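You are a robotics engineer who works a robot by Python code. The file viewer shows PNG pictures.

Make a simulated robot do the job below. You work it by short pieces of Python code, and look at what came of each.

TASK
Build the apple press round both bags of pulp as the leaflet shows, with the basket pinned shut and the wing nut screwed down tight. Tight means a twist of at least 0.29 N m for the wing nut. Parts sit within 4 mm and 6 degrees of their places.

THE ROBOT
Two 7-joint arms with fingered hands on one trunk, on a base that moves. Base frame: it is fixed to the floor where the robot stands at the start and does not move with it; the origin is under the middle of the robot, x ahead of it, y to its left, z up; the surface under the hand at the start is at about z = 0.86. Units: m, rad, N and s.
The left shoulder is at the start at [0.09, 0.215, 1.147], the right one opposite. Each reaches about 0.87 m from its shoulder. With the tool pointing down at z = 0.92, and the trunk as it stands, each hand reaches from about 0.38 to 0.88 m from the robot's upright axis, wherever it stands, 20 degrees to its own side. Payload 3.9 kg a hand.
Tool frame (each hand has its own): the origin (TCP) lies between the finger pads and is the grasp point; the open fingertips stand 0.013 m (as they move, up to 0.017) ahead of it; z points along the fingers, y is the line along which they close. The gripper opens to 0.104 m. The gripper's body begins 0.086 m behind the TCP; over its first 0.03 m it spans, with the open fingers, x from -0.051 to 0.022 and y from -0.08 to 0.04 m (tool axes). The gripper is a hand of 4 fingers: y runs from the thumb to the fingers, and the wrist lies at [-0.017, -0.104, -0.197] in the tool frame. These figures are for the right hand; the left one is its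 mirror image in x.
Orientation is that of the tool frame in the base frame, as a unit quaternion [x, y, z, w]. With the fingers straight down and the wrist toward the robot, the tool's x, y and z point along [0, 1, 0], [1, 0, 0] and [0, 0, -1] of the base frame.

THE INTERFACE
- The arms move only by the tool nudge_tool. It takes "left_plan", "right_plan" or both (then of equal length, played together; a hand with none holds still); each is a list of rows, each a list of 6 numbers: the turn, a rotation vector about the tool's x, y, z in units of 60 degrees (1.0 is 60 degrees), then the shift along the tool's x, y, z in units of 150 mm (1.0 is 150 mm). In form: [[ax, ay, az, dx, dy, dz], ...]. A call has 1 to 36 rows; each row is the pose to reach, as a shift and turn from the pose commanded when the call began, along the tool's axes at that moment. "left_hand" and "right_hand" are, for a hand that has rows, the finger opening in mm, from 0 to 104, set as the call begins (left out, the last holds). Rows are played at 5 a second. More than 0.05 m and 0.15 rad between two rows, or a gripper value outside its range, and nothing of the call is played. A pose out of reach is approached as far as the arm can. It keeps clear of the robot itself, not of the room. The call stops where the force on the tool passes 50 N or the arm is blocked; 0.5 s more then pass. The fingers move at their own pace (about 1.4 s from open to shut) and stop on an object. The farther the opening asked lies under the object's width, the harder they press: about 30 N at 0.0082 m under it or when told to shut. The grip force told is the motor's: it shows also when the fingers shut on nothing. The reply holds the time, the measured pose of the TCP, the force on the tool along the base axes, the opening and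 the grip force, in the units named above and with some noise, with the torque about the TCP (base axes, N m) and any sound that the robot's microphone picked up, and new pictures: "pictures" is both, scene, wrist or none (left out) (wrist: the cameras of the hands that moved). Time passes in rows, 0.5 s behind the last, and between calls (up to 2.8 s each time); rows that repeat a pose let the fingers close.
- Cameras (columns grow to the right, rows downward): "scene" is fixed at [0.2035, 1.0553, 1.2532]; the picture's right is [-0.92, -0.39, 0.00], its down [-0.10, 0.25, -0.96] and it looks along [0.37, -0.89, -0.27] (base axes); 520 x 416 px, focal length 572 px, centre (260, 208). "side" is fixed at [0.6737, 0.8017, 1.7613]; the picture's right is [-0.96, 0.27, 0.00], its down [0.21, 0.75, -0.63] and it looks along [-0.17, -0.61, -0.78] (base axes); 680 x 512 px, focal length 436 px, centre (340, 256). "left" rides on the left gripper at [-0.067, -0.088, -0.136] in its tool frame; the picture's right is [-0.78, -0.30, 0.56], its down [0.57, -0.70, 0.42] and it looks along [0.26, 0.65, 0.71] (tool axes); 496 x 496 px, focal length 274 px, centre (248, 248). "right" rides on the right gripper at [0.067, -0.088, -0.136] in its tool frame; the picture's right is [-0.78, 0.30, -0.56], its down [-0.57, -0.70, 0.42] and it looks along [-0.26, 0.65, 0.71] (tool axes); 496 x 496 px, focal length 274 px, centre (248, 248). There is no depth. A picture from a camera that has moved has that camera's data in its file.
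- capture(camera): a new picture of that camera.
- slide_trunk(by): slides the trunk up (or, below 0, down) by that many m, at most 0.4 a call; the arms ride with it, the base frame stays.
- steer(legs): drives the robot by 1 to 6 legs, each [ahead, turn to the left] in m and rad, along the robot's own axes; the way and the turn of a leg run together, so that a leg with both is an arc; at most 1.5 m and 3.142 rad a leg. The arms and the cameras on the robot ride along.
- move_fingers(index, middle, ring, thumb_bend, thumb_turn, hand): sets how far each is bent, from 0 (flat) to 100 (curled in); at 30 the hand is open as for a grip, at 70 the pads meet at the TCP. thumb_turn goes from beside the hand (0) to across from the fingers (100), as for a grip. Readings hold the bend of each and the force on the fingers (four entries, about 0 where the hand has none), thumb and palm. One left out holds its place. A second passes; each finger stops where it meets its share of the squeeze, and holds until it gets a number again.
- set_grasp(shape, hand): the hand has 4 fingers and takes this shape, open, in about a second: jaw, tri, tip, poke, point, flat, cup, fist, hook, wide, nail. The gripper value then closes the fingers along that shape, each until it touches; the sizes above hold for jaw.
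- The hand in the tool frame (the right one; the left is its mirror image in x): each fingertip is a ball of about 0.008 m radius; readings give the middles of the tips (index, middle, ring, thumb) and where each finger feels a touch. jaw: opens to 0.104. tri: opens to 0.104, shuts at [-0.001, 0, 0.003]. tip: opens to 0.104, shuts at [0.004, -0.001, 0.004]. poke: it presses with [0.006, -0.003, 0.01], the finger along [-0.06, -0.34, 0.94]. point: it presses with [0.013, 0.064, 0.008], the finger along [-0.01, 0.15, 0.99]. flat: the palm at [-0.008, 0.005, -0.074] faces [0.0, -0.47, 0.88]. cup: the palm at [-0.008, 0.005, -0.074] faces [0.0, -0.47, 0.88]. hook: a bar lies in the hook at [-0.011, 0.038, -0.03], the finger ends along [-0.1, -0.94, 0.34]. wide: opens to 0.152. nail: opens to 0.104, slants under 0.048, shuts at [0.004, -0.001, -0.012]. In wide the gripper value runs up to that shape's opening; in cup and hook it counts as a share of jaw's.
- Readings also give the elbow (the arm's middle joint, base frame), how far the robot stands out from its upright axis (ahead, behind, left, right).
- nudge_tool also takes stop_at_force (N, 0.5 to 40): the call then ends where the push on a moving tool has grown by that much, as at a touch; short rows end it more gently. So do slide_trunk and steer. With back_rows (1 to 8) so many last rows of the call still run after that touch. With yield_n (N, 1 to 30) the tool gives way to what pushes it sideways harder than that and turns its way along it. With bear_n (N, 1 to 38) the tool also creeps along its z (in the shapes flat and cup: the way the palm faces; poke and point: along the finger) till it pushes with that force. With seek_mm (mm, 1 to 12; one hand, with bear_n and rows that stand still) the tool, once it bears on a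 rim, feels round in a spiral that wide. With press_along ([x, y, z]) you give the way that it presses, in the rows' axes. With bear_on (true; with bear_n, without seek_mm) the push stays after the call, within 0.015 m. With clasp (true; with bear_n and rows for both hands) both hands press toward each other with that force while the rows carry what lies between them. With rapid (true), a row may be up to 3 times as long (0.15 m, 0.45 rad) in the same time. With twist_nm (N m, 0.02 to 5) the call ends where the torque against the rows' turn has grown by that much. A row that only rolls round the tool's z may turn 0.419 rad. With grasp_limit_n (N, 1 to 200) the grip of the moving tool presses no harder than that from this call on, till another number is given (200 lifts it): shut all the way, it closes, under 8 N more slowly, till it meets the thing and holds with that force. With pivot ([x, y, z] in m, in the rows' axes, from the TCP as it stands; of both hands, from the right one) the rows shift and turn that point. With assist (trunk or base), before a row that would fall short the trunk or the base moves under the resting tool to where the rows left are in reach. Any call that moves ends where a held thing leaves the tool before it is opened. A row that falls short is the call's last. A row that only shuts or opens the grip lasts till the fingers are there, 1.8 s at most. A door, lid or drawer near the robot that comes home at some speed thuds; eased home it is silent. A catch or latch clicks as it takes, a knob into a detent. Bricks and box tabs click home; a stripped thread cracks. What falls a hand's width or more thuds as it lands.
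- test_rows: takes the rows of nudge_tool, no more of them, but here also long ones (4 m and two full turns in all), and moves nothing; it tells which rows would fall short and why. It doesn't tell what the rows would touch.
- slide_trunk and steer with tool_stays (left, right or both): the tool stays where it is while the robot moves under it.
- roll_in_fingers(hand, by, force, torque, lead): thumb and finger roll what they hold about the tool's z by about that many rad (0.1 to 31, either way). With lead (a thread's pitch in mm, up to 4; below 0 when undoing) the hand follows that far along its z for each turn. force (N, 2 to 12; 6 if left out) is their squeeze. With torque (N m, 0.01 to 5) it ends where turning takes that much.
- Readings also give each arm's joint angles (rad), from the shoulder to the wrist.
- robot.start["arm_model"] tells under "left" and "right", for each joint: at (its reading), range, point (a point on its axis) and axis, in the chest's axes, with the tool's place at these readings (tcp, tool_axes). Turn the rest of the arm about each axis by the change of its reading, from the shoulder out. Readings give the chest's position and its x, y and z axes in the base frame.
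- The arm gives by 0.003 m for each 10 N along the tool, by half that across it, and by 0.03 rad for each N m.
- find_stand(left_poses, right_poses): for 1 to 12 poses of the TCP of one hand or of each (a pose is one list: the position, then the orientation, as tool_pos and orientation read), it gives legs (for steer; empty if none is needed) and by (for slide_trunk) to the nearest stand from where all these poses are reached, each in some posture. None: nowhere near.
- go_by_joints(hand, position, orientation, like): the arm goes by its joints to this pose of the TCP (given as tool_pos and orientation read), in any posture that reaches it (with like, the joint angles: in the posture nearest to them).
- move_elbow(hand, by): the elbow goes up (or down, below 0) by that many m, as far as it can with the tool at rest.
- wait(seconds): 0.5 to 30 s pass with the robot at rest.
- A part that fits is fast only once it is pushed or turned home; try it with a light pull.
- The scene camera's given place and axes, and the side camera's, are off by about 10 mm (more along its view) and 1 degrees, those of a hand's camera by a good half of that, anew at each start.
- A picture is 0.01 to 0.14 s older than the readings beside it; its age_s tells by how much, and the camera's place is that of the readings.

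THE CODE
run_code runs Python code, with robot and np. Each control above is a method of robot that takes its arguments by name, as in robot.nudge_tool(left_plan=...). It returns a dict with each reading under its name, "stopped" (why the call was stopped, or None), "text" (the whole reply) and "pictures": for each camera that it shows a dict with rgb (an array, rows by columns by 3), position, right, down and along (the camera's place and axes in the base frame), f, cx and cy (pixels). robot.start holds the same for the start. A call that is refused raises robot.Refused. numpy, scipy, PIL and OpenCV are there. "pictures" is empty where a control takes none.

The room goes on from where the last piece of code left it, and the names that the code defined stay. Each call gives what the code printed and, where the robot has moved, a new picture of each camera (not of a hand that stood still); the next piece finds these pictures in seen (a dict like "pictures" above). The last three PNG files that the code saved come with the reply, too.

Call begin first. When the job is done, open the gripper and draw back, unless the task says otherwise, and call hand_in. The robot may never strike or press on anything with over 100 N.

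Request:
begin()

```text
The code runs in /workdir/runs/start0.
time: 0.0
left_tool_pos: [0.6048, 0.0384, 1.2044]
left_orientation: [0.707, 0.707, -0.001, 0.0]
left_ft_force: [-0.8, 0.2, 0.1]
left_ft_torque: [0.01, 0.02, 0.01]
left_width: 0.1038
left_grasp_force: 0.1
left_shape: jaw
left_bend: [30.0, 30.0, 30.0, 30.0, 98.0]
left_finger forces: [0.0, 0.1, 0.1, 0.1, 0.0, 0.0]
left_fingertips: [[-0.0123, 0.0593, 0.0032], [0.0113, 0.0597, 0.0046], [0.035, 0.0604, -0.0004], [0.0002, -0.06, 0.0011]]
left_joint angles: [1.85, 0.887, -1.072, 1.295, -1.763, 1.6, -2.346]
left_elbow: [0.3334, 0.3238, 1.2673]
right_tool_pos: [0.3788, -0.4243, 1.1266]
right_orientation: [0.707, 0.707, 0.0, 0.0]
right_ft_force: [-0.3, 0.2, -0.8]
right_ft_torque: [0.03, -0.04, 0.0]
right_width: 0.1036
right_grasp_force: 0.1
right_shape: jaw
right_bend: [30.0, 30.0, 30.0, 30.0, 98.0]
right_finger forces: [0.0, 0.1, 0.0, 0.0, 0.0, 0.0]
right_fingertips: [[0.0121, 0.0581, 0.003], [-0.0108, 0.0607, 0.0034], [-0.0349, 0.0591, 0.0004], [-0.0001, -0.0605, 0.0009]]
right_joint angles: [-0.063, 1.199, 0.939, 2.325, 1.506, -1.901, 0.456]
right_elbow: [0.0776, -0.5004, 1.0409]
trunk travel left (down, up): [-0.575, 0.365]
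robot x, y, heading: [-0.002, -0.0031, -0.001]
stands out: [0.682, 0.235, 0.396, 0.573]
chest position: [0.0004, -0.0003, 1.1227]
chest axes: [[1.0, 0.0, -0.0002], [0.0, 1.0, 0.0001], [0.0002, -0.0001, 1.0]]
at 0 s; pictures: scene, right, left, side
```

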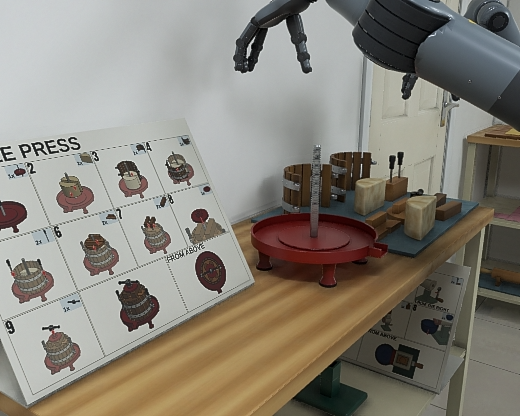

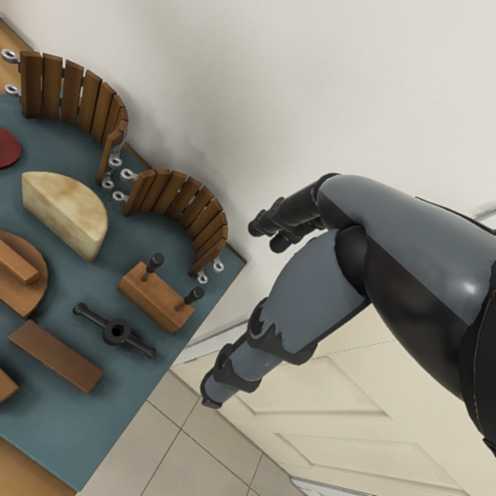

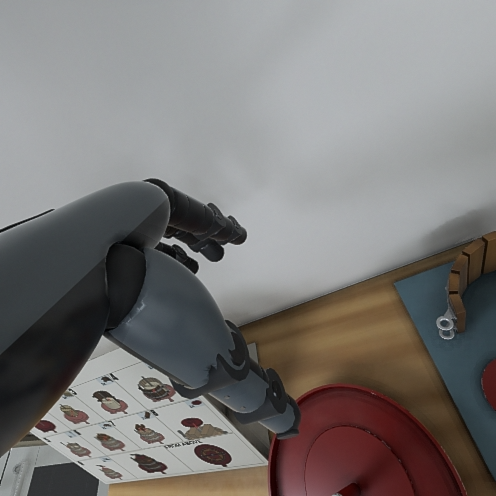

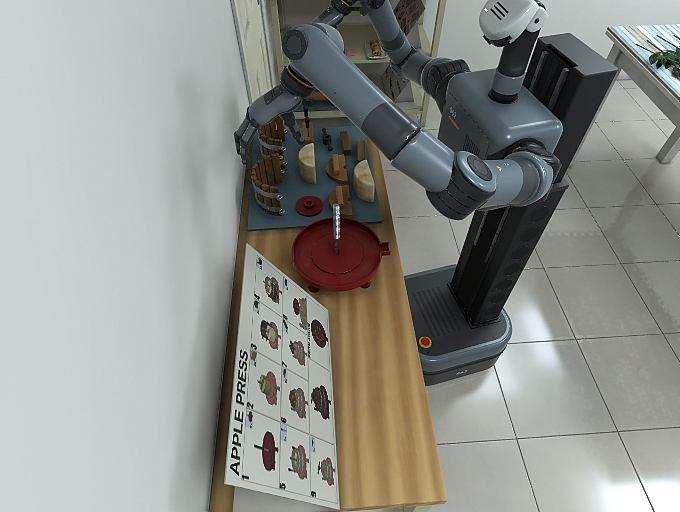

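```python
import numpy as np, cv2, json
from PIL import Image
from scipy.spatial.transform import Rotation as R
S=robot.start
print(S.keys())
print(S['arm_model'])
for k,v in S['pictures'].items():
    print(k,{a:b for a,b in v.items() if a!='rgb'})
def crop(p,box,s,name):
    im=Image.fromarray(p['rgb']).crop(box)
    im=im.resize((int(im.width*s),int(im.height*s)),Image.BICUBIC)
    im.save(name)
crop(S['pictures']['scene'],(0,110,270,416),4,'a.png')
crop(S['pictures']['scene'],(240,130,500,300),4,'b.png')
crop(S['pictures']['side'],(230,100,410,300),5,'c.png')
```

```text
dict_keys(['stopped', 'text', 'time', 'left_tool_pos', 'left_orientation', 'left_ft_force', 'left_ft_torque', 'left_width', 'left_grasp_force', 'left_shape', 'left_bend', 'left_finger forces', 'left_fingertips', 'left_joint angles', 'left_elbow', 'right_tool_pos', 'right_orientation', 'right_ft_force', 'right_ft_torque', 'right_width', 'right_grasp_force', 'right_shape', 'right_bend', 'right_finger forces', 'right_fingertips', 'right_joint angles', 'right_elbow', 'trunk travel left (down, up)', 'robot x, y, heading', 'stands out', 'chest position', 'chest axes', 'pictures', 'arm_model'])
{'left': {'at': [1.85057, 0.88715, -1.07093, 1.29434, -1.76208, 1.59977, -2.34502], 'range': [[-1.15192, 2.96706], [-0.40143, 2.56563], [-2.56563, 2.56563], [0.03491, 2.51327], [-2.86234, 2.86234], [-2.00713, 2.00713], [-3.00197, 3.00197]], 'point': [[0.0698, 0.1537, 0.0001], [0.0896, 0.2154, 0.0251], [0.159, 0.2555, 0.0584], [0.3309, 0.3228, 0.1465], [0.4101, 0.2652, 0.203], [0.5002, 0.0565, 0.2794], [0.5333, 0.0565, 0.2354]], 'axis': [[0.0, -0.9554, -0.2954], [-0.2762, -0.2839, 0.9182], [-0.8001, -0.4614, -0.3834], [0.4976, -0.1537, -0.8537], [-0.5407, 0.7146, -0.4438], [0.5712, 0.6992, 0.4299], [-0.6017, 0.0004,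 0.7987]], 'slides': [False, False, False, False, False, False, False], 'tcp': [0.6046, 0.0396, 0.0828], 'tool_axes': [[0.0002, 1.0, -0.0004], [1.0, -0.0002, -0.0002], [-0.0002, -0.0004, -1.0]]}, 'right': {'at': [-0.06213, 1.19852, 0.93969, 2.32513, 1.50587, -1.90014, 0.45466], 'range': [[-1.15192, 2.96706], [-0.40143, 2.56563], [-2.56563, 2.56563], [0.03491, 2.51327], [-2.86234, 2.86234], [-2.00713, 2.00713], [-3.00197, 3.00197]], 'point': [[0.0698, -0.1534, 0.0001], [0.0685, -0.2229, 0.0001], [0.0652, -0.3037, -0.0313], [0.0761, -0.5013, -0.0833], [0.1409, -0.4824, 0.0074], [0.2746, -0.4414, 0.2021], [0.3077, -0.4414, 0.1582]], 'axis': [[0.0, -0.9553, 0.2956], [-0.9981, 0.0184, 0.0592], [-0.0386, -0.9312, -0.3624], [-0.7773, -0.1999, 0.5966], [0.4841, 0.4156, 0.77], [0.3507, -0.8984, 0.2644], [0.602, -0.0001, -0.7985]], 'slides': [False, False, False, False, False, False, False], 'tcp': [0.3791, -0.4246, 0.0056], 'tool_axes': [[0.0, 1.0, -0.0001], [1.0, 0.0, 0.0002], [0.0002, -0.0001, -1.0]]}}
scene {'position': array([0.2035, 1.0553, 1.2532]), 'right': array([-0.9219, -0.3874,  0.    ]), 'down': array([-0.1032,  0.2456, -0.9639]), 'along': array([ 0.3734, -0.8886, -0.2664]), 'f': 571.5, 'cx': 260.0, 'cy': 208.0, 'age_s': 0.096}
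right {'position': array([ 0.2912, -0.3577,  1.2642]), 'right': array([ 0.2954, -0.7762,  0.557 ]), 'down': array([-0.7023, -0.5717, -0.4242]), 'along': array([ 0.6477, -0.2659, -0.7139]), 'f': 274.2, 'cx': 248.0, 'cy': 248.0, 'age_s': 0.041}
left {'position': array([ 0.5168, -0.0276,  1.342 ]), 'right': array([-0.2961, -0.7758, -0.5571]), 'down': array([-0.7009,  0.5727, -0.425 ]), 'along': array([ 0.6489,  0.2647, -0.7134]), 'f': 274.2, 'cx': 248.0, 'cy': 248.0, 'age_s': 0.024}
side {'position': array([0.6737, 0.8017, 1.7613]), 'right': array([-0.9631,  0.2692,  0.    ]), 'down': array([ 0.2093,  0.7488, -0.6289]), 'along': array([-0.1693, -0.6057, -0.7775]), 'f': 436.2, 'cx': 340.0, 'cy': 256.0, 'age_s': 0.122}
at 0 s; pictures: a.png, b.png, c.png
```

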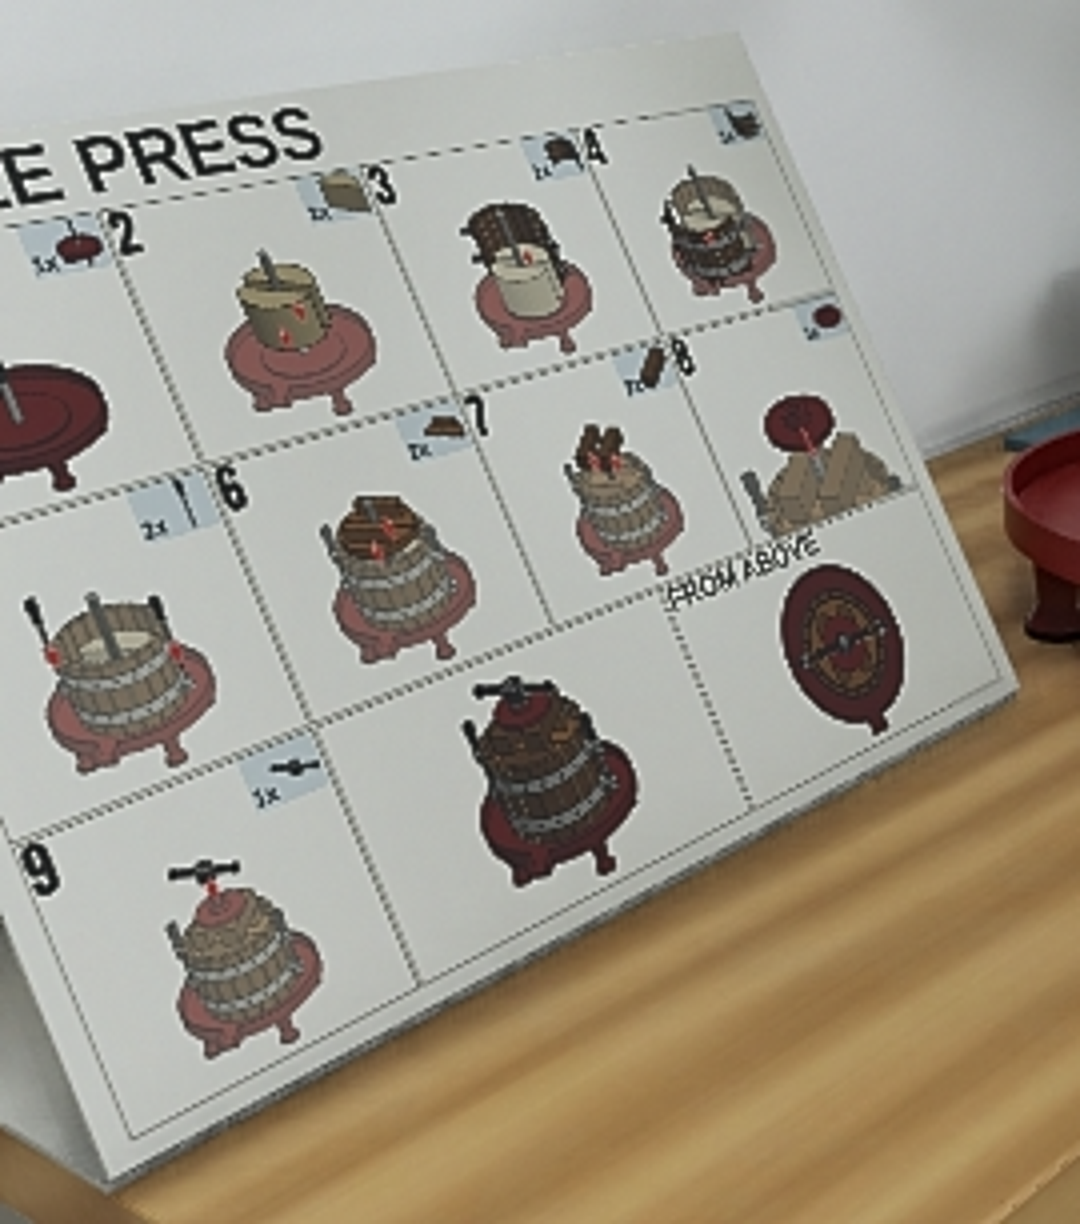

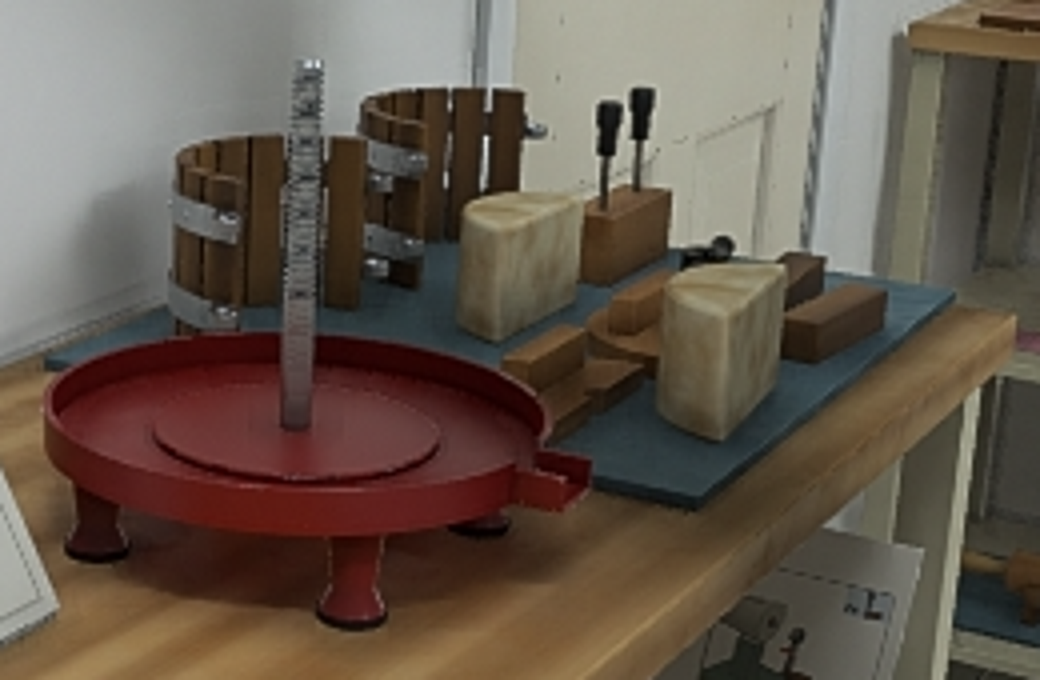

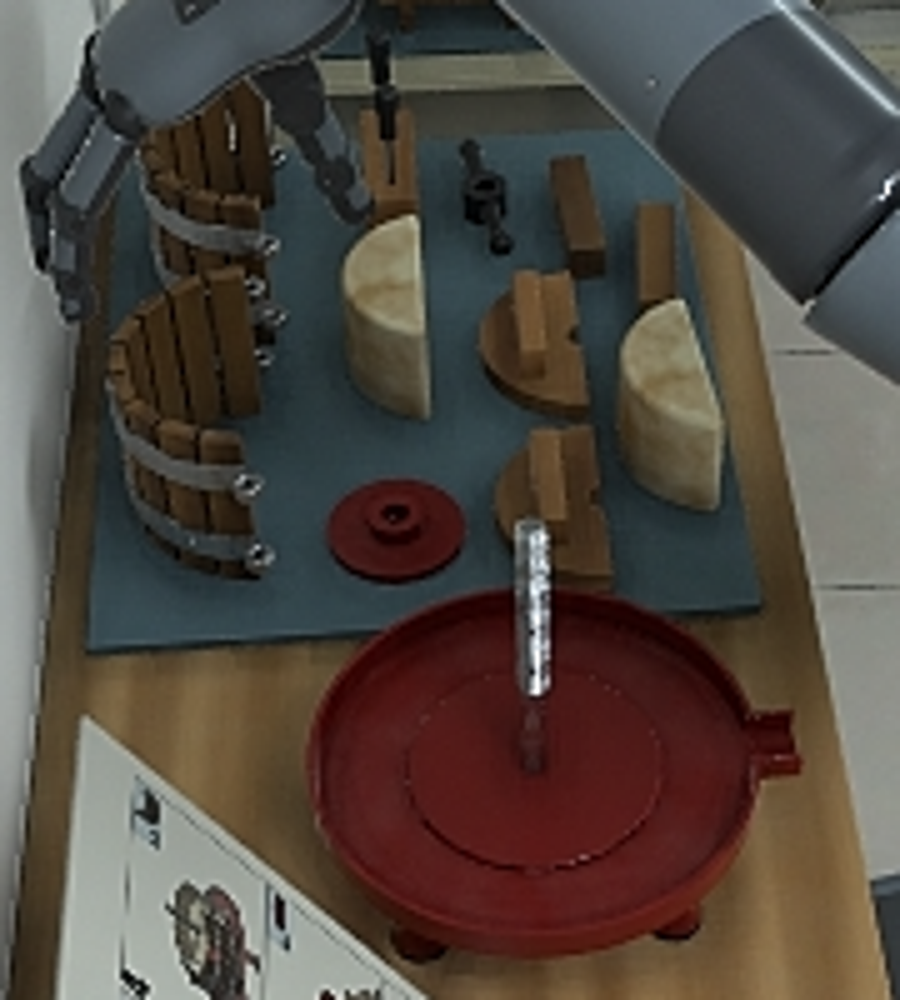

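```python
import pickle, os
ST={k:v for k,v in S.items()}
def upd(r):
    for k,v in r.items():
        if k not in('pictures',): ST[k]=v
    return r
def pose(h):
    return np.array(ST[h+'_tool_pos'],float), R.from_quat(ST[h+'_orientation'])
def ray(p,u,v):
    d=np.array(p['along'])+np.array(p['right'])*(u-p['cx'])/p['f']+np.array(p['down'])*(v-p['cy'])/p['f']
    return np.array(p['position'],float), d/np.linalg.norm(d)
def onz(p,u,v,z):
    o,d=ray(p,u,v); return o+d*(z-o[2])/d[2]
def proj(p,X):
    X=np.atleast_2d(X)-np.array(p['position'])
    z=X@np.array(p['along'])
    return np.stack([p['cx']+p['f']*(X@np.array(p['right']))/z,p['cy']+p['f']*(X@np.array(p['down']))/z],-1)
def tri(obs):
    A=np.zeros((3,3));b=np.zeros(3)
    for p,u,v in obs:
        o,d=ray(p,u,v);M=np.eye(3)-np.outer(d,d);A+=M;b+=M@o
    X=np.linalg.solve(A,b)
    return X,[np.round(proj(p,X)[0]-[u,v],1) for p,u,v in obs]
np.set_printoptions(precision=4,suppress=True,linewidth=150)
sc=S['pictures']['scene'];sd=S['pictures']['side']
print('spindle top',tri([(sc,240+309/4,130+63/4),(sd,230+533/5,100+528/5)]))
print('spindle bot',tri([(sc,240+295/4,130+426/4),(sd,230+535/5,100+768/5)]))
print('leaflet TR',tri([(sc,185,118),(sd,247,243)]))
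print('leaflet BR',tri([(sc,254,283),(sd,328,310)]))
print('leaflet BL',tri([(sc,27,406),(sd,339,508)]))
print('mat corner near-left',tri([(sc,240+697/4,130+500/4),(sd,230+760/5,100+607/5)]))
print('mat corner far-left',tri([(sc,240+45/4,130+362/4),(sd,230+88/5,100+650/5)]))
print('table', onz(sd,446,502,0.86),onz(sd,209,510,0.86),onz(sd,400,270,0.86),onz(sd,245,180,0.86))
```

```text
spindle top (array([0.4909, 0.138 , 1.0938]), [array([-3.7,  2.3]), array([ 2.2, -2.5])])
spindle bot (array([0.492 , 0.1419, 0.9338]), [array([-3.7,  2.1]), array([ 1.9, -2.4])])
leaflet TR (array([0.6914, 0.234 , 1.1415]), [array([-4.9,  2.4]), array([ 2.9, -3.8])])
leaflet BR (array([0.5504, 0.2657, 0.8862]), [array([-2.5,  1.3]), array([ 1.2, -1.6])])
leaflet BL (array([0.6368, 0.6668, 0.8896]), [array([-2.6,  1.1]), array([ 0.5, -1.6])])
mat corner near-left (array([0.3314, 0.0257, 0.8834]), [array([-2.9,  1.7]), array([ 1.5, -1.6])])
mat corner far-left (array([ 0.6932, -0.0401,  0.889 ]), [array([-3.6,  1.9]), array([ 2.1, -2.6])])
table [0.4466 0.7078 0.86  ] [0.8643 0.6043 0.86  ] [0.3403 0.1863 0.86  ] [ 0.6791 -0.2708  0.86  ]
at 0 s; pictures: none, as the robot has not moved
```

```python
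RD=R.from_matrix(np.array([[0,1,0],[1,0,0],[0,0,-1]]).T)
def Rz(deg): return R.from_euler('z',deg,degrees=True)
def Ry(deg): return R.from_euler('y',deg,degrees=True)
def Rx(deg): return R.from_euler('x',deg,degrees=True)
def rows_for(h,wps,step=0.035,astep=0.12,start=None):
    p0,r0=start if start is not None else pose(h)
    rows=[];pp,rp=p0,r0
    for p,r in wps:
        p=pp if p is None else np.array(p,float); r=rp if r is None else r
        rv=(r*rp.inv()).as_rotvec()
        n=max(1,int(np.ceil(max(np.linalg.norm(p-pp)/step,np.linalg.norm(rv)/astep))))
        for i in range(1,n+1):
            pi=pp+(p-pp)*i/n; ri=R.from_rotvec(rv*i/n)*rp
            rows.append(list((r0.inv()*ri).as_rotvec()/(np.pi/3))+list(r0.inv().apply(pi-p0)/0.15))
        pp,rp=p,r
    return [[float(x) for x in r] for r in rows]
def brief(r,h):
    p,q=pose(h)
    e=(q*RD.inv()).as_euler('ZYX',degrees=True)
    print(h,'t=%.1f'%r['time'],'pos',p,'ypr',np.round(e,1),'F',r.get(h+'_ft_force'),'T',r.get(h+'_ft_torque'),'w',r.get(h+'_width'),'g',r.get(h+'_grasp_force'),'stopped:',r['stopped'])
def extra(r):
    std=('time','left_','right_','trunk travel','robot x','stands out','chest ')
    for l in r['text'].split('\n'):
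        if l.strip() and not l.startswith(std): print('   >',l)
def go(h,wps,step=0.035,astep=0.12,hand=None,hold=0,quiet=False,**kw):
    rows=rows_for(h,wps,step,astep)
    rows+= [rows[-1]]*hold
    assert len(rows)<=36,len(rows)
    a={h+'_plan':rows}
    if hand is not None: a[h+'_hand']=hand
    r=upd(robot.nudge_tool(**a,**kw))
    if not quiet: brief(r,h); extra(r)
    return r
def test(h,wps,**kw):
    rows=rows_for(h,wps,kw.get('step',0.05),kw.get('astep',0.15))
    r=robot.test_rows(**{h+'_plan':rows[:36]})
    print(len(rows),r['text'])
    return r
PICS={}
def cap(c,name=None):
    r=robot.capture(camera=c); p=r['pictures'][c]
    if name: PICS[name]=p
    return p
PICS['sc0']=sc;PICS['sd0']=sd;PICS['r0']=S['pictures']['right'];PICS['l0']=S['pictures']['left']
test('left',[([0.5,0.3,1.2],RD),([0.5,0.55,1.15],RD),([0.52,0.55,1.04],RD)])
```

```text
15 left hand would fall short: row 9, 10, 11, 12, 13, 14, 15 (row 9: joint 7 at its end (1 is at the shoulder); short by 0.013 m and 0.017 rad; another posture of the arm reaches the last pose; with assist the robot looks for a place from which the rows are in reach)
left fingertips at the last pose, as now bent (base frame): [[0.579, 0.539, 1.038], [0.58, 0.562, 1.037], [0.58, 0.586, 1.041], [0.46, 0.551, 1.04]]
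at 0 s; pictures: scene, side
```

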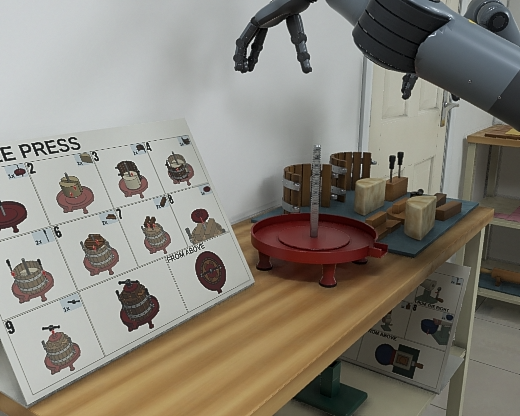

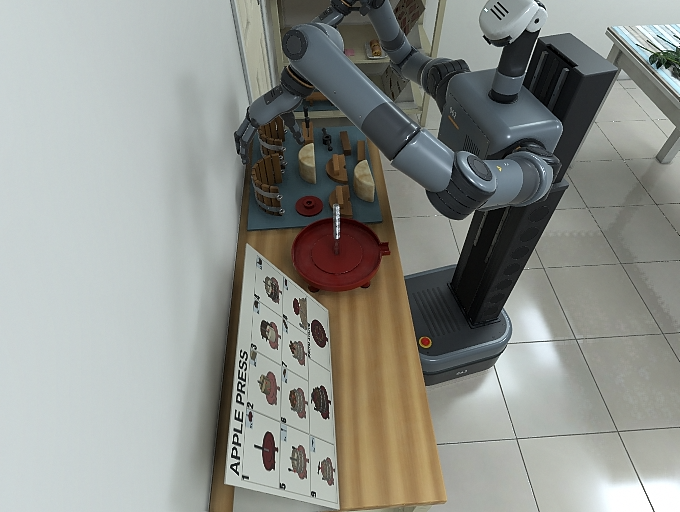

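```python
from scipy.optimize import least_squares
AM=S['arm_model']
def fk(h,q,chest=None,full=False):
    m=AM[h]; Rm=np.eye(3); t=np.zeros(3); pts=[]
    for i in range(7):
        a=np.array(m['axis'][i]);a=a/np.linalg.norm(a);p=np.array(m['point'][i])
        pts.append(Rm@p+t)
        Ri=R.from_rotvec(a*(q[i]-m['at'][i])).as_matrix()
        t=t+Rm@(p-Ri@p); Rm=Rm@Ri
    P=Rm@np.array(m['tcp'])+t; O=Rm@np.array(m['tool_axes']).T
    c=np.array(ST['chest position']) if chest is None else np.array(chest)
    C=np.array(ST['chest axes']).T
    if full: return c+C@P,R.from_matrix(C@O),[c+C@x for x in pts]
    return c+C@P,R.from_matrix(C@O)
def ik(h,p,r,q0,chest=None,w=0.02):
    rg=np.array(AM[h]['range']); mid=rg.mean(1); half=(rg[:,1]-rg[:,0])/2
    def f(q):
        P,O=fk(h,q,chest)
        return np.r_[(P-p)*10,(O*r.inv()).as_rotvec()*3,w*((q-mid)/half)**3]
    s=least_squares(f,np.clip(q0,rg[:,0]+1e-3,rg[:,1]-1e-3),bounds=(rg[:,0],rg[:,1]),max_nfev=60)
    e=np.linalg.norm(f(s.x)[:6])
    return s.x,e,np.min(np.minimum(s.x-rg[:,0],rg[:,1]-s.x))
def iks(h,p,r,chest=None,n=12):
    rg=np.array(AM[h]['range']); out=[]
    rng=np.random.default_rng(0)
    for i in range(n):
        q,e,m=ik(h,np.array(p),r,rg[:,0]+(rg[:,1]-rg[:,0])*rng.uniform(.15,.85,7),chest)
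        if e<0.01 and not any(np.abs(q-o[0]).max()<0.4 for o in out): out.append((q,m,fk(h,q,chest,True)[2][3]))
    return sorted(out,key=lambda o:-o[1])
for dz in (0,0.2,0.33):
  ch=np.array(ST['chest position'])+[0,0,dz]
  for h,p in (('left',[0.52,0.55,1.04]),('left',[0.49,0.14,1.0]),('right',[0.49,0.14,1.0]),('right',[0.5,-0.2,0.92])):
    print(dz,h,p)
    for o in iks(h,p,RD,ch,8): print('    ',np.round(o[0],2),round(o[1],2),o[2])
```

```text
0 left [0.52, 0.55, 1.04]
     [ 1.91  0.34  1.87  1.41 -1.27 -1.49 -1.37] 0.52 [0.364  0.2282 1.244 ]
     [ 0.23  2.14 -0.59  1.43 -0.64  0.78  2.61] 0.39 [0.0854 0.4742 1.2687]
     [-0.34  1.76  0.39  1.32 -1.21  1.06  2.83] 0.17 [0.0827 0.5067 1.182 ]
0 left [0.49, 0.14, 1.0]
     [ 1.59  1.48 -1.31  2.16 -1.82  1.23 -2.01] 0.35 [0.2269 0.4586 1.2291]
0 right [0.49, 0.14, 1.0]
     [ 2.08  0.51 -1.6   1.57 -1.68  1.27 -1.6 ] 0.74 [ 0.3418 -0.2021  1.2936]
     [ 1.98  0.54 -1.58  1.95  1.28 -1.36  1.89] 0.56 [ 0.3528 -0.2195  1.2725]
0 right [0.5, -0.2, 0.92]
     [ 1.23  1.59 -1.19  2.17 -1.98  1.05 -2.1 ] 0.34 [ 0.1949 -0.4845  1.1906]
     [-0.78  2.4   0.72  2.03 -1.72  0.68 -2.01] 0.17 [ 0.1864 -0.4211  1.2945]
     [-0.77  2.35  0.58  2.38  0.93 -0.72  1.63] 0.14 [ 0.1766 -0.4336  1.2863]
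     [ 0.81  1.54 -0.96  2.47  0.82 -1.18  1.33] 0.04 [ 0.1823 -0.495   1.1411]
0.2 left [0.52, 0.55, 1.04]
     [ 1.39  0.17  1.83  1.47 -0.72 -1.46 -1.43] 0.54 [0.3747 0.2277 1.2789]
     [ 0.74  1.84 -1.38  1.47 -0.7   0.41  2.47] 0.53 [0.1139 0.5037 1.3899]
     [-0.01  0.96  0.42  1.38 -2.    1.19  2.71] 0.29 [0.0948 0.4675 1.1677]
     [-0.96  2.55  0.02  1.39 -2.66 -0.37 -1.18] 0.01 [0.2198 0.4108 1.4743]
0.2 left [0.49, 0.14, 1.0]
     [ 1.14  1.26 -1.36  2.12 -2.39  1.09 -1.77] 0.39 [0.2648 0.4507 1.3284]
     [ 0.59  1.13 -1.11  2.31  0.35 -1.28  1.41] 0.21 [0.2127 0.4595 1.2219]
0.2 right [0.49, 0.14, 1.0]
     [ 1.79  0.26 -1.79  1.48 -2.02  1.12 -1.33] 0.66 [ 0.3724 -0.16    1.3891]
     [ 1.36  0.34 -1.63  1.79  0.66 -1.44  1.91] 0.57 [ 0.3737 -0.2189  1.2732]
0.2 right [0.5, -0.2, 0.92]
     [ 0.37  1.14 -1.04  2.11  0.21 -1.03  1.33] 0.4 [ 0.1683 -0.4685  1.1978]
     [ 0.64  1.24 -1.03  1.97 -2.55  0.94 -1.99] 0.31 [ 0.2097 -0.4729  1.2531]
0.33 left [0.52, 0.55, 1.04]
     [ 0.71  1.59 -1.61  1.38 -0.01  0.14  1.78] 0.95 [0.1543 0.5033 1.4569]
     [ 0.94  0.08  1.57  1.33 -0.27 -1.36 -1.27] 0.48 [0.3192 0.2381 1.287 ]
     [-0.01  0.84  0.26  1.17 -1.98  0.92  2.53] 0.47 [0.0969 0.444  1.266 ]
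     [ 0.02  1.25 -0.32  1.16 -1.42  0.58  2.59] 0.41 [0.102  0.4941 1.3531]
     [ 1.56  1.34 -2.57  1.25 -2.6  -0.25 -1.5 ] 0.0 [0.2509 0.4551 1.5182]
0.33 left [0.49, 0.14, 1.0]
     [ 0.32  0.87 -1.08  1.97  0.04 -1.09  1.33] 0.55 [0.1708 0.422  1.2643]
     [ 0.87  1.04 -1.37  1.89 -2.7   0.98 -1.71] 0.16 [0.268  0.4298 1.3726]
0.33 right [0.49, 0.14, 1.0]
     [ 0.79  0.14 -1.44  1.41  0.13 -1.35  1.63] 0.54 [ 0.2863 -0.2064  1.2495]
     [ 1.51  0.08 -1.87  1.23 -2.26  1.04 -1.28] 0.48 [ 0.3654 -0.138   1.4186]
0.33 right [0.5, -0.2, 0.92]
     [ 0.19  0.82 -0.99  1.7  -0.04 -0.81  1.26] 0.82 [ 0.1403 -0.4145  1.2445]
     [ 0.64  1.01 -1.26  1.65 -2.81  0.75 -1.82] 0.05 [ 0.2326 -0.4358  1.329 ]
at 0 s; pictures: none, as the robot has not moved
```

```python
r=upd(robot.slide_trunk(by=0.28)); brief(r,'left'); brief(r,'right'); print(ST['chest position'])
r=go('left',[([0.47,0.2,1.45],RD)])
print(ST['left_joint angles'],ST['right_joint angles'])
for h,p in (('left',[0.45,0.42,1.25]),('right',[0.38,-0.3,1.2])):
    print(h)
    for o in iks(h,p,RD,None,12): print('    ',np.round(o[0],2),round(o[1],2),o[2])
```

```text
left t=4.0 pos [0.6048 0.0379 1.4835] ypr [-0.   0.1 -0.1] F [0.2, -0.2, -0.7] T [-0.02, -0.04, 0.03] w 0.1038 g 0.1 stopped: None
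right t=4.0 pos [ 0.3794 -0.4261  1.4059] ypr [0. 0. 0.] F [0.5, -0.1, 0.0] T [0.0, -0.01, -0.02] w 0.1036 g 0.1 stopped: None
[0.0004, -0.0005, 1.4023]
left t=6.1 pos [0.4696 0.2014 1.4498] ypr [-0.   0.1 -0.1] F [0.0, 0.0, -0.2] T [-0.03, -0.01, 0.03] w 0.1038 g 0.0 stopped: None
   > left joints allow a turn about the tool's z of: [0.524, -2.269]
[1.564, 1.641, -0.871, 1.967, -1.487, 1.531, -2.384] [-0.061, 1.201, 0.941, 2.325, 1.508, -1.902, 0.456]
left
     [ 2.14 -0.02  2.11  2.03 -1.26 -1.34 -1.62] 0.38 [0.3346 0.1089 1.545 ]
     [-0.36  1.18  0.56  2.33  1.16 -1.36  0.43] 0.18 [0.0262 0.4948 1.3091]
     [2.23 0.   2.31 2.38 2.02 1.29 1.14] 0.13 [0.3232 0.1057 1.5647]
     [ 1.17  2.3  -1.37  2.42  1.49 -0.64  0.58] 0.1 [0.0058 0.4696 1.5359]
     [ 0.34  2.48 -0.89  2.11 -0.5   0.31  2.66] 0.08 [0.0456 0.4181 1.6162]
     [ 0.05  0.72  0.71  2.03 -2.23  1.78  3.  ] 0.0 [0.1073 0.4276 1.1994]
     [-0.71  1.48  0.8   1.94 -1.61  1.05 -3.  ] 0.0 [0.013  0.5086 1.4097]
right
     [-0.7   1.33  0.73  2.41 -1.93  1.13 -2.6 ] 0.1 [-0.0114 -0.5023  1.3728]
     [ 0.91  2.34 -1.13  2.49 -1.69  0.56 -2.42] 0.03 [ 0.0105 -0.4572  1.5614]
     [ 2.55 -0.14  2.57  2.46 -1.15 -1.05 -1.83] 0.0 [ 0.2521 -0.0468  1.6061]
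at 6 s; pictures: scene, right, left, side
```

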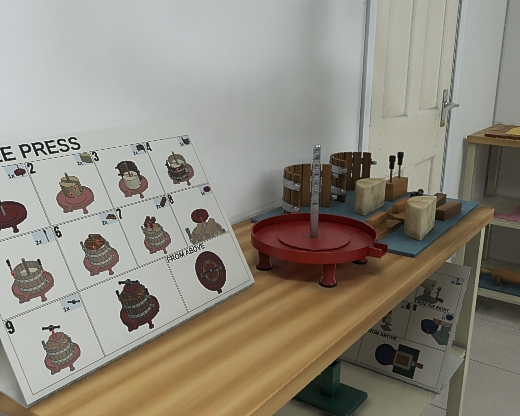

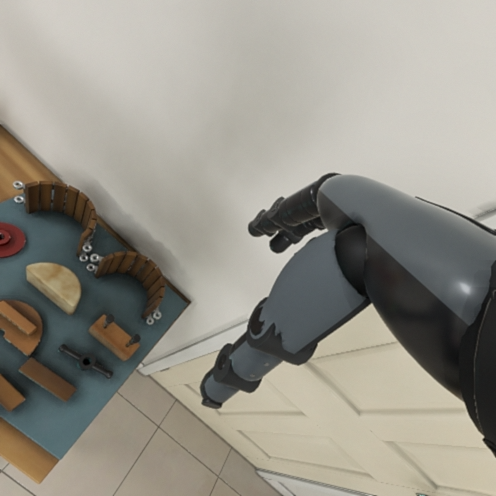

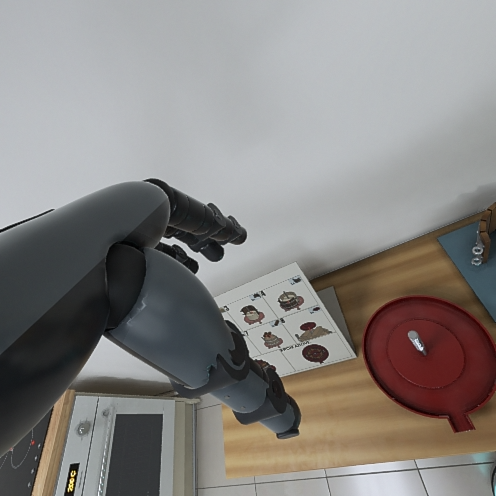

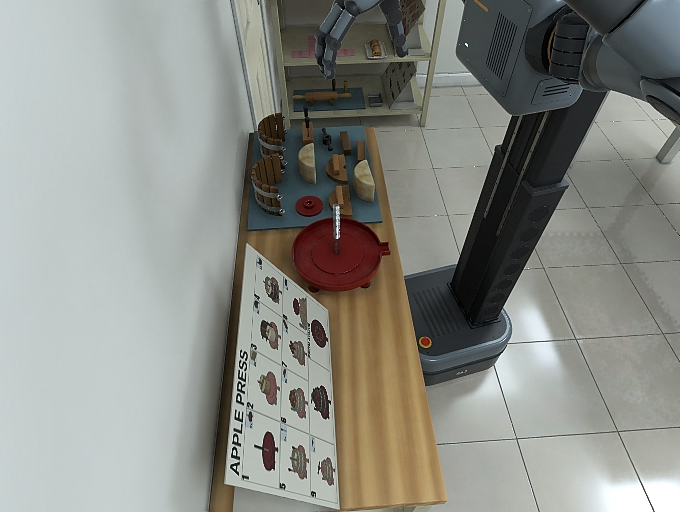

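```python
PICS['sc1']=seen['scene'];PICS['sd1']=seen['side'];PICS['r1']=seen['right'];PICS['l1']=seen['left']
q,e,m=ik('left',np.array([0.5,0.3,1.3]),RD,np.array([0.5,1.2,-0.9,2.1,0.5,-1.2,1.3]));print(q,e,m)
r=upd(robot.go_by_joints(hand='left',position=[0.5,0.3,1.3],orientation=list(RD.as_quat()),like=[float(x) for x in q])); brief(r,'left');extra(r)
print(ST['left_joint angles'],ST['chest position'])
test('left',[([0.5,0.55,1.2],RD),([0.52,0.55,1.04],RD)])
```

```text
[-0.2179  1.8474  0.3736  2.3472  1.3687 -1.0542  0.9374] 0.00019524357032410213 0.16602602529193433
left t=10.7 pos [0.4992 0.2997 1.3004] ypr [ 0.2  0.1 -0.1] F [0.1, 0.1, 1.0] T [0.02, -0.01, 0.0] w 0.1039 g 0.0 stopped: None
[-0.171, 1.843, 0.323, 2.351, 1.361, -1.058, 0.942] [0.001, 0.0, 1.4044]
10 every row is in reach
left fingertips at the last pose, as now bent (base frame): [[0.581, 0.538, 1.037], [0.582, 0.561, 1.036], [0.582, 0.585, 1.04], [0.462, 0.551, 1.039]]
at 11 s; pictures: scene, left, side
```

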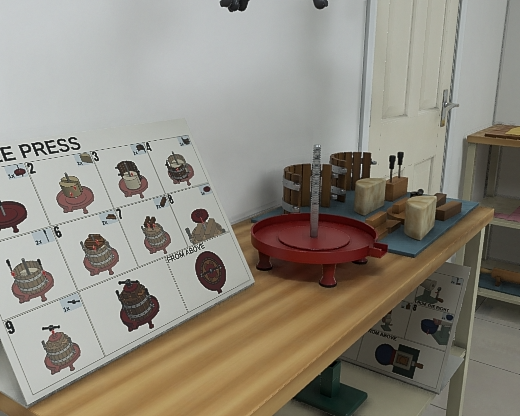

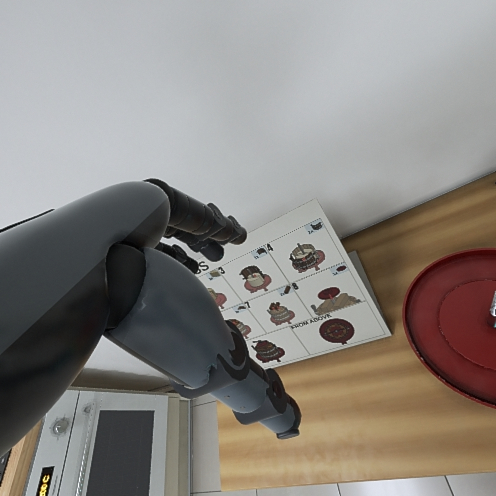

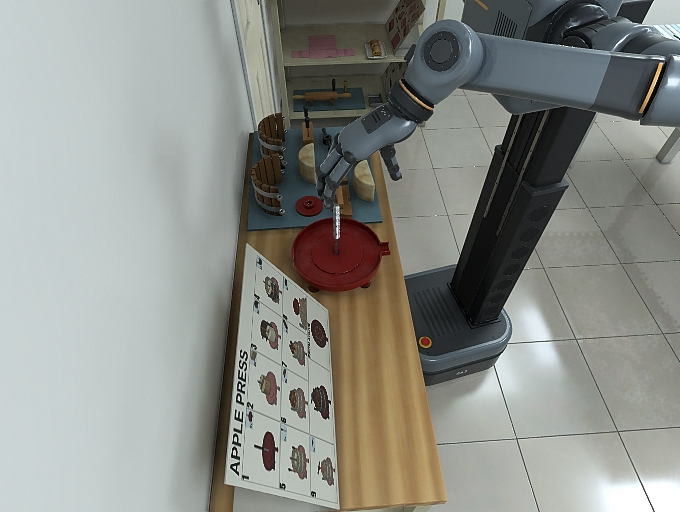

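```python
PICS['l2']=seen['left']
r=go('left',[([0.5,0.55,1.2],RD),([0.53,0.58,1.06],RD)])
p=cap('left','l3'); crop(p,(0,0,496,496),2,'a.png')
```

```text
left t=13.9 pos [0.5315 0.5803 1.0604] ypr [ 0.2 -0.1 -0.1] F [-0.6, 0.5, 0.4] T [0.0, -0.05, 0.0] w 0.1039 g 0.1 stopped: None
   > left joints allow a turn about the tool's z of: [1.047, -2.793]
at 14 s; pictures: scene, left, side, a.png
```

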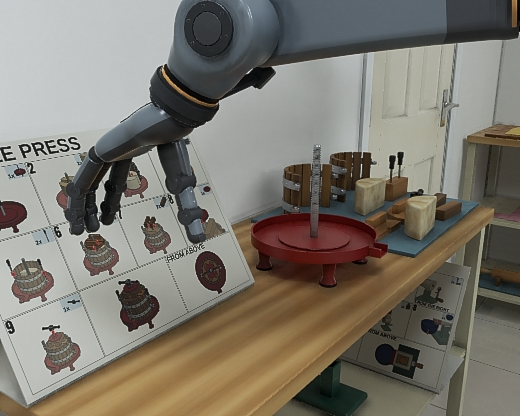

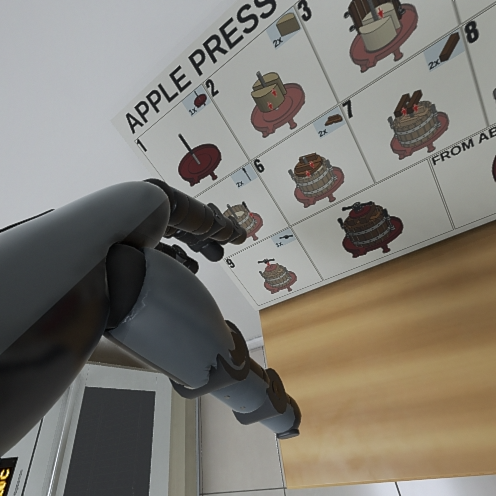

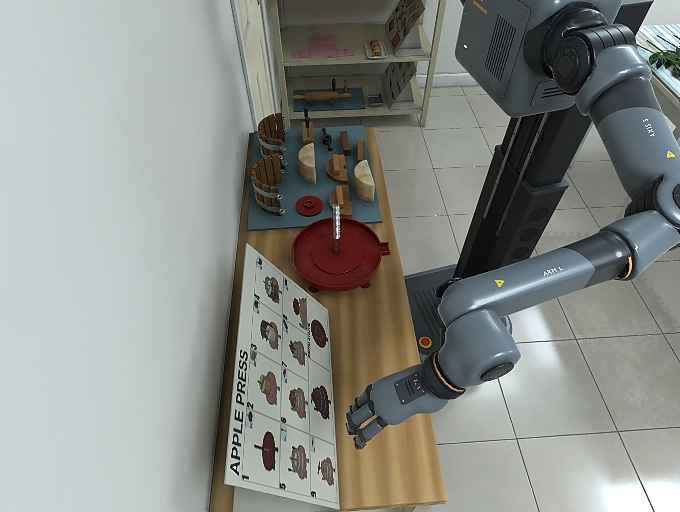

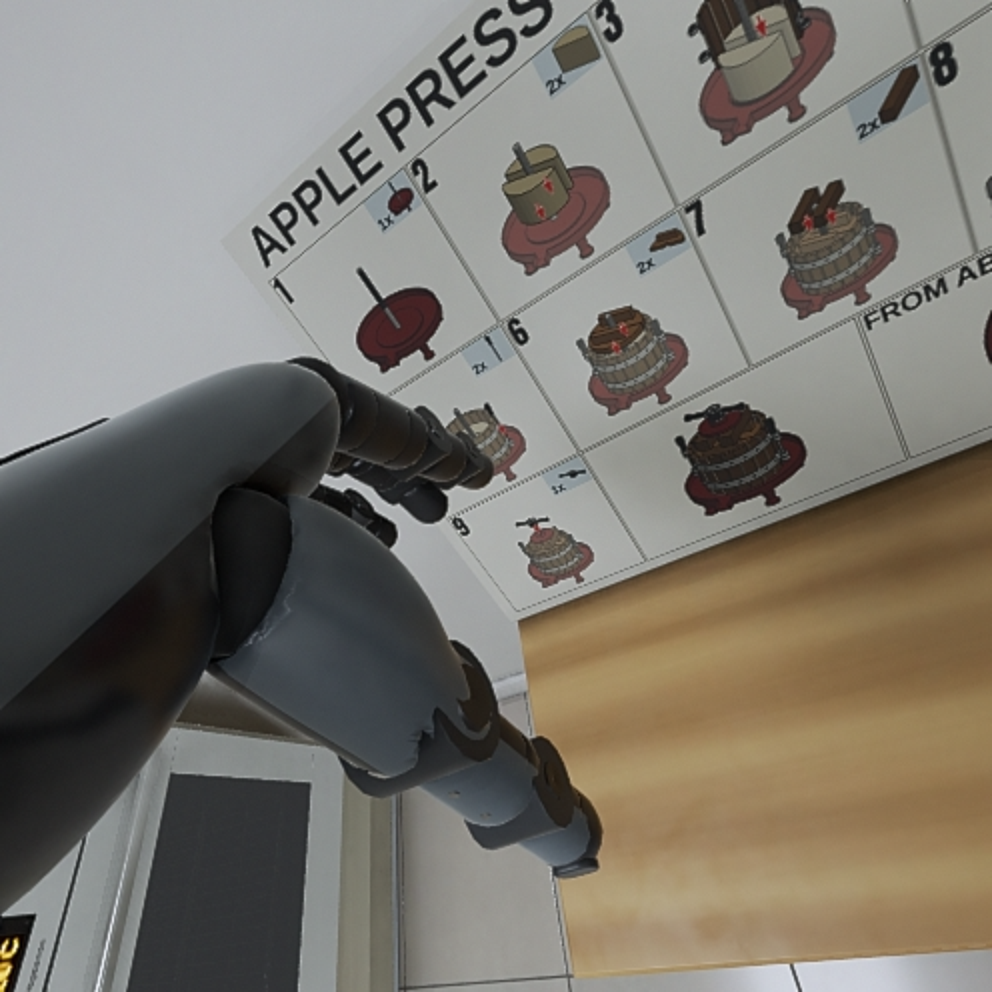

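```python
LO=np.array([0.6368,0.6668,0.8896]); Le1=np.array([0.5504,0.2657,0.8862])-LO; Le1/=np.linalg.norm(Le1)
Le2=np.array([0.6914,0.234,1.1415])-np.array([0.5504,0.2657,0.8862]); Le2-=Le1*(Le2@Le1); Le2/=np.linalg.norm(Le2); Ln=np.cross(Le1,Le2)
print(Ln)
def rect(p,a0,a1,b0,b1,res,name):
    a=np.arange(a0,a1,res); b=np.arange(b1,b0,-res)
    A,B=np.meshgrid(a,b); X=LO+A[...,None]*Le1+B[...,None]*Le2
    uv=proj(p,X.reshape(-1,3)).reshape(A.shape+(2,)).astype(np.float32)
    im=cv2.remap(p['rgb'],uv[...,0]-.5,uv[...,1]-.5,cv2.INTER_CUBIC)
    Image.fromarray(im).save(name)
def tipsW(h,p,r):
    return p+r.apply(np.array(ST[h+'_fingertips']))
for pp in ([0.53,0.45,1.06],[0.56,0.47,1.10],[0.50,0.42,1.0]):
    print((tipsW('left',np.array(pp),Rz(15)*RD)-LO)@Ln)
r=go('left',[([0.56,0.50,1.10],Rz(15)*RD)])
p=cap('left','l4'); rect(p,0.1,0.42,0.0,0.27,0.00028,'a.png')
r=go('left',[([0.51,0.44,1.02],Rz(15)*RD)])
p=cap('left','l5'); rect(p,0.1,0.42,0.0,0.27,0.00028,'b.png')
```

```text
[-0.8516  0.1793  0.4926]
[0.0836 0.0919 0.1031 0.1821]
[0.0813 0.0896 0.1009 0.1799]
[0.0742 0.0825 0.0937 0.1727]
left t=15.1 pos [0.5587 0.5004 1.0999] ypr [15.   0.   0.3] F [-0.1, 0.4, -0.3] T [-0.02, -0.01, 0.02] w 0.1039 g 0.0 stopped: None
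   > left joints allow a turn about the tool's z of: [1.92, -2.793]
left t=16.4 pos [0.5112 0.438  1.0182] ypr [14.8  0.1  0.1] F [0.1, -1.0, 0.1] T [0.01, 0.0, -0.01] w 0.1039 g 0.0 stopped: None
   > left joints allow a turn about the tool's z of: [3.491, -1.571]
at 16 s; pictures: scene, left, side, a.png, b.png
```

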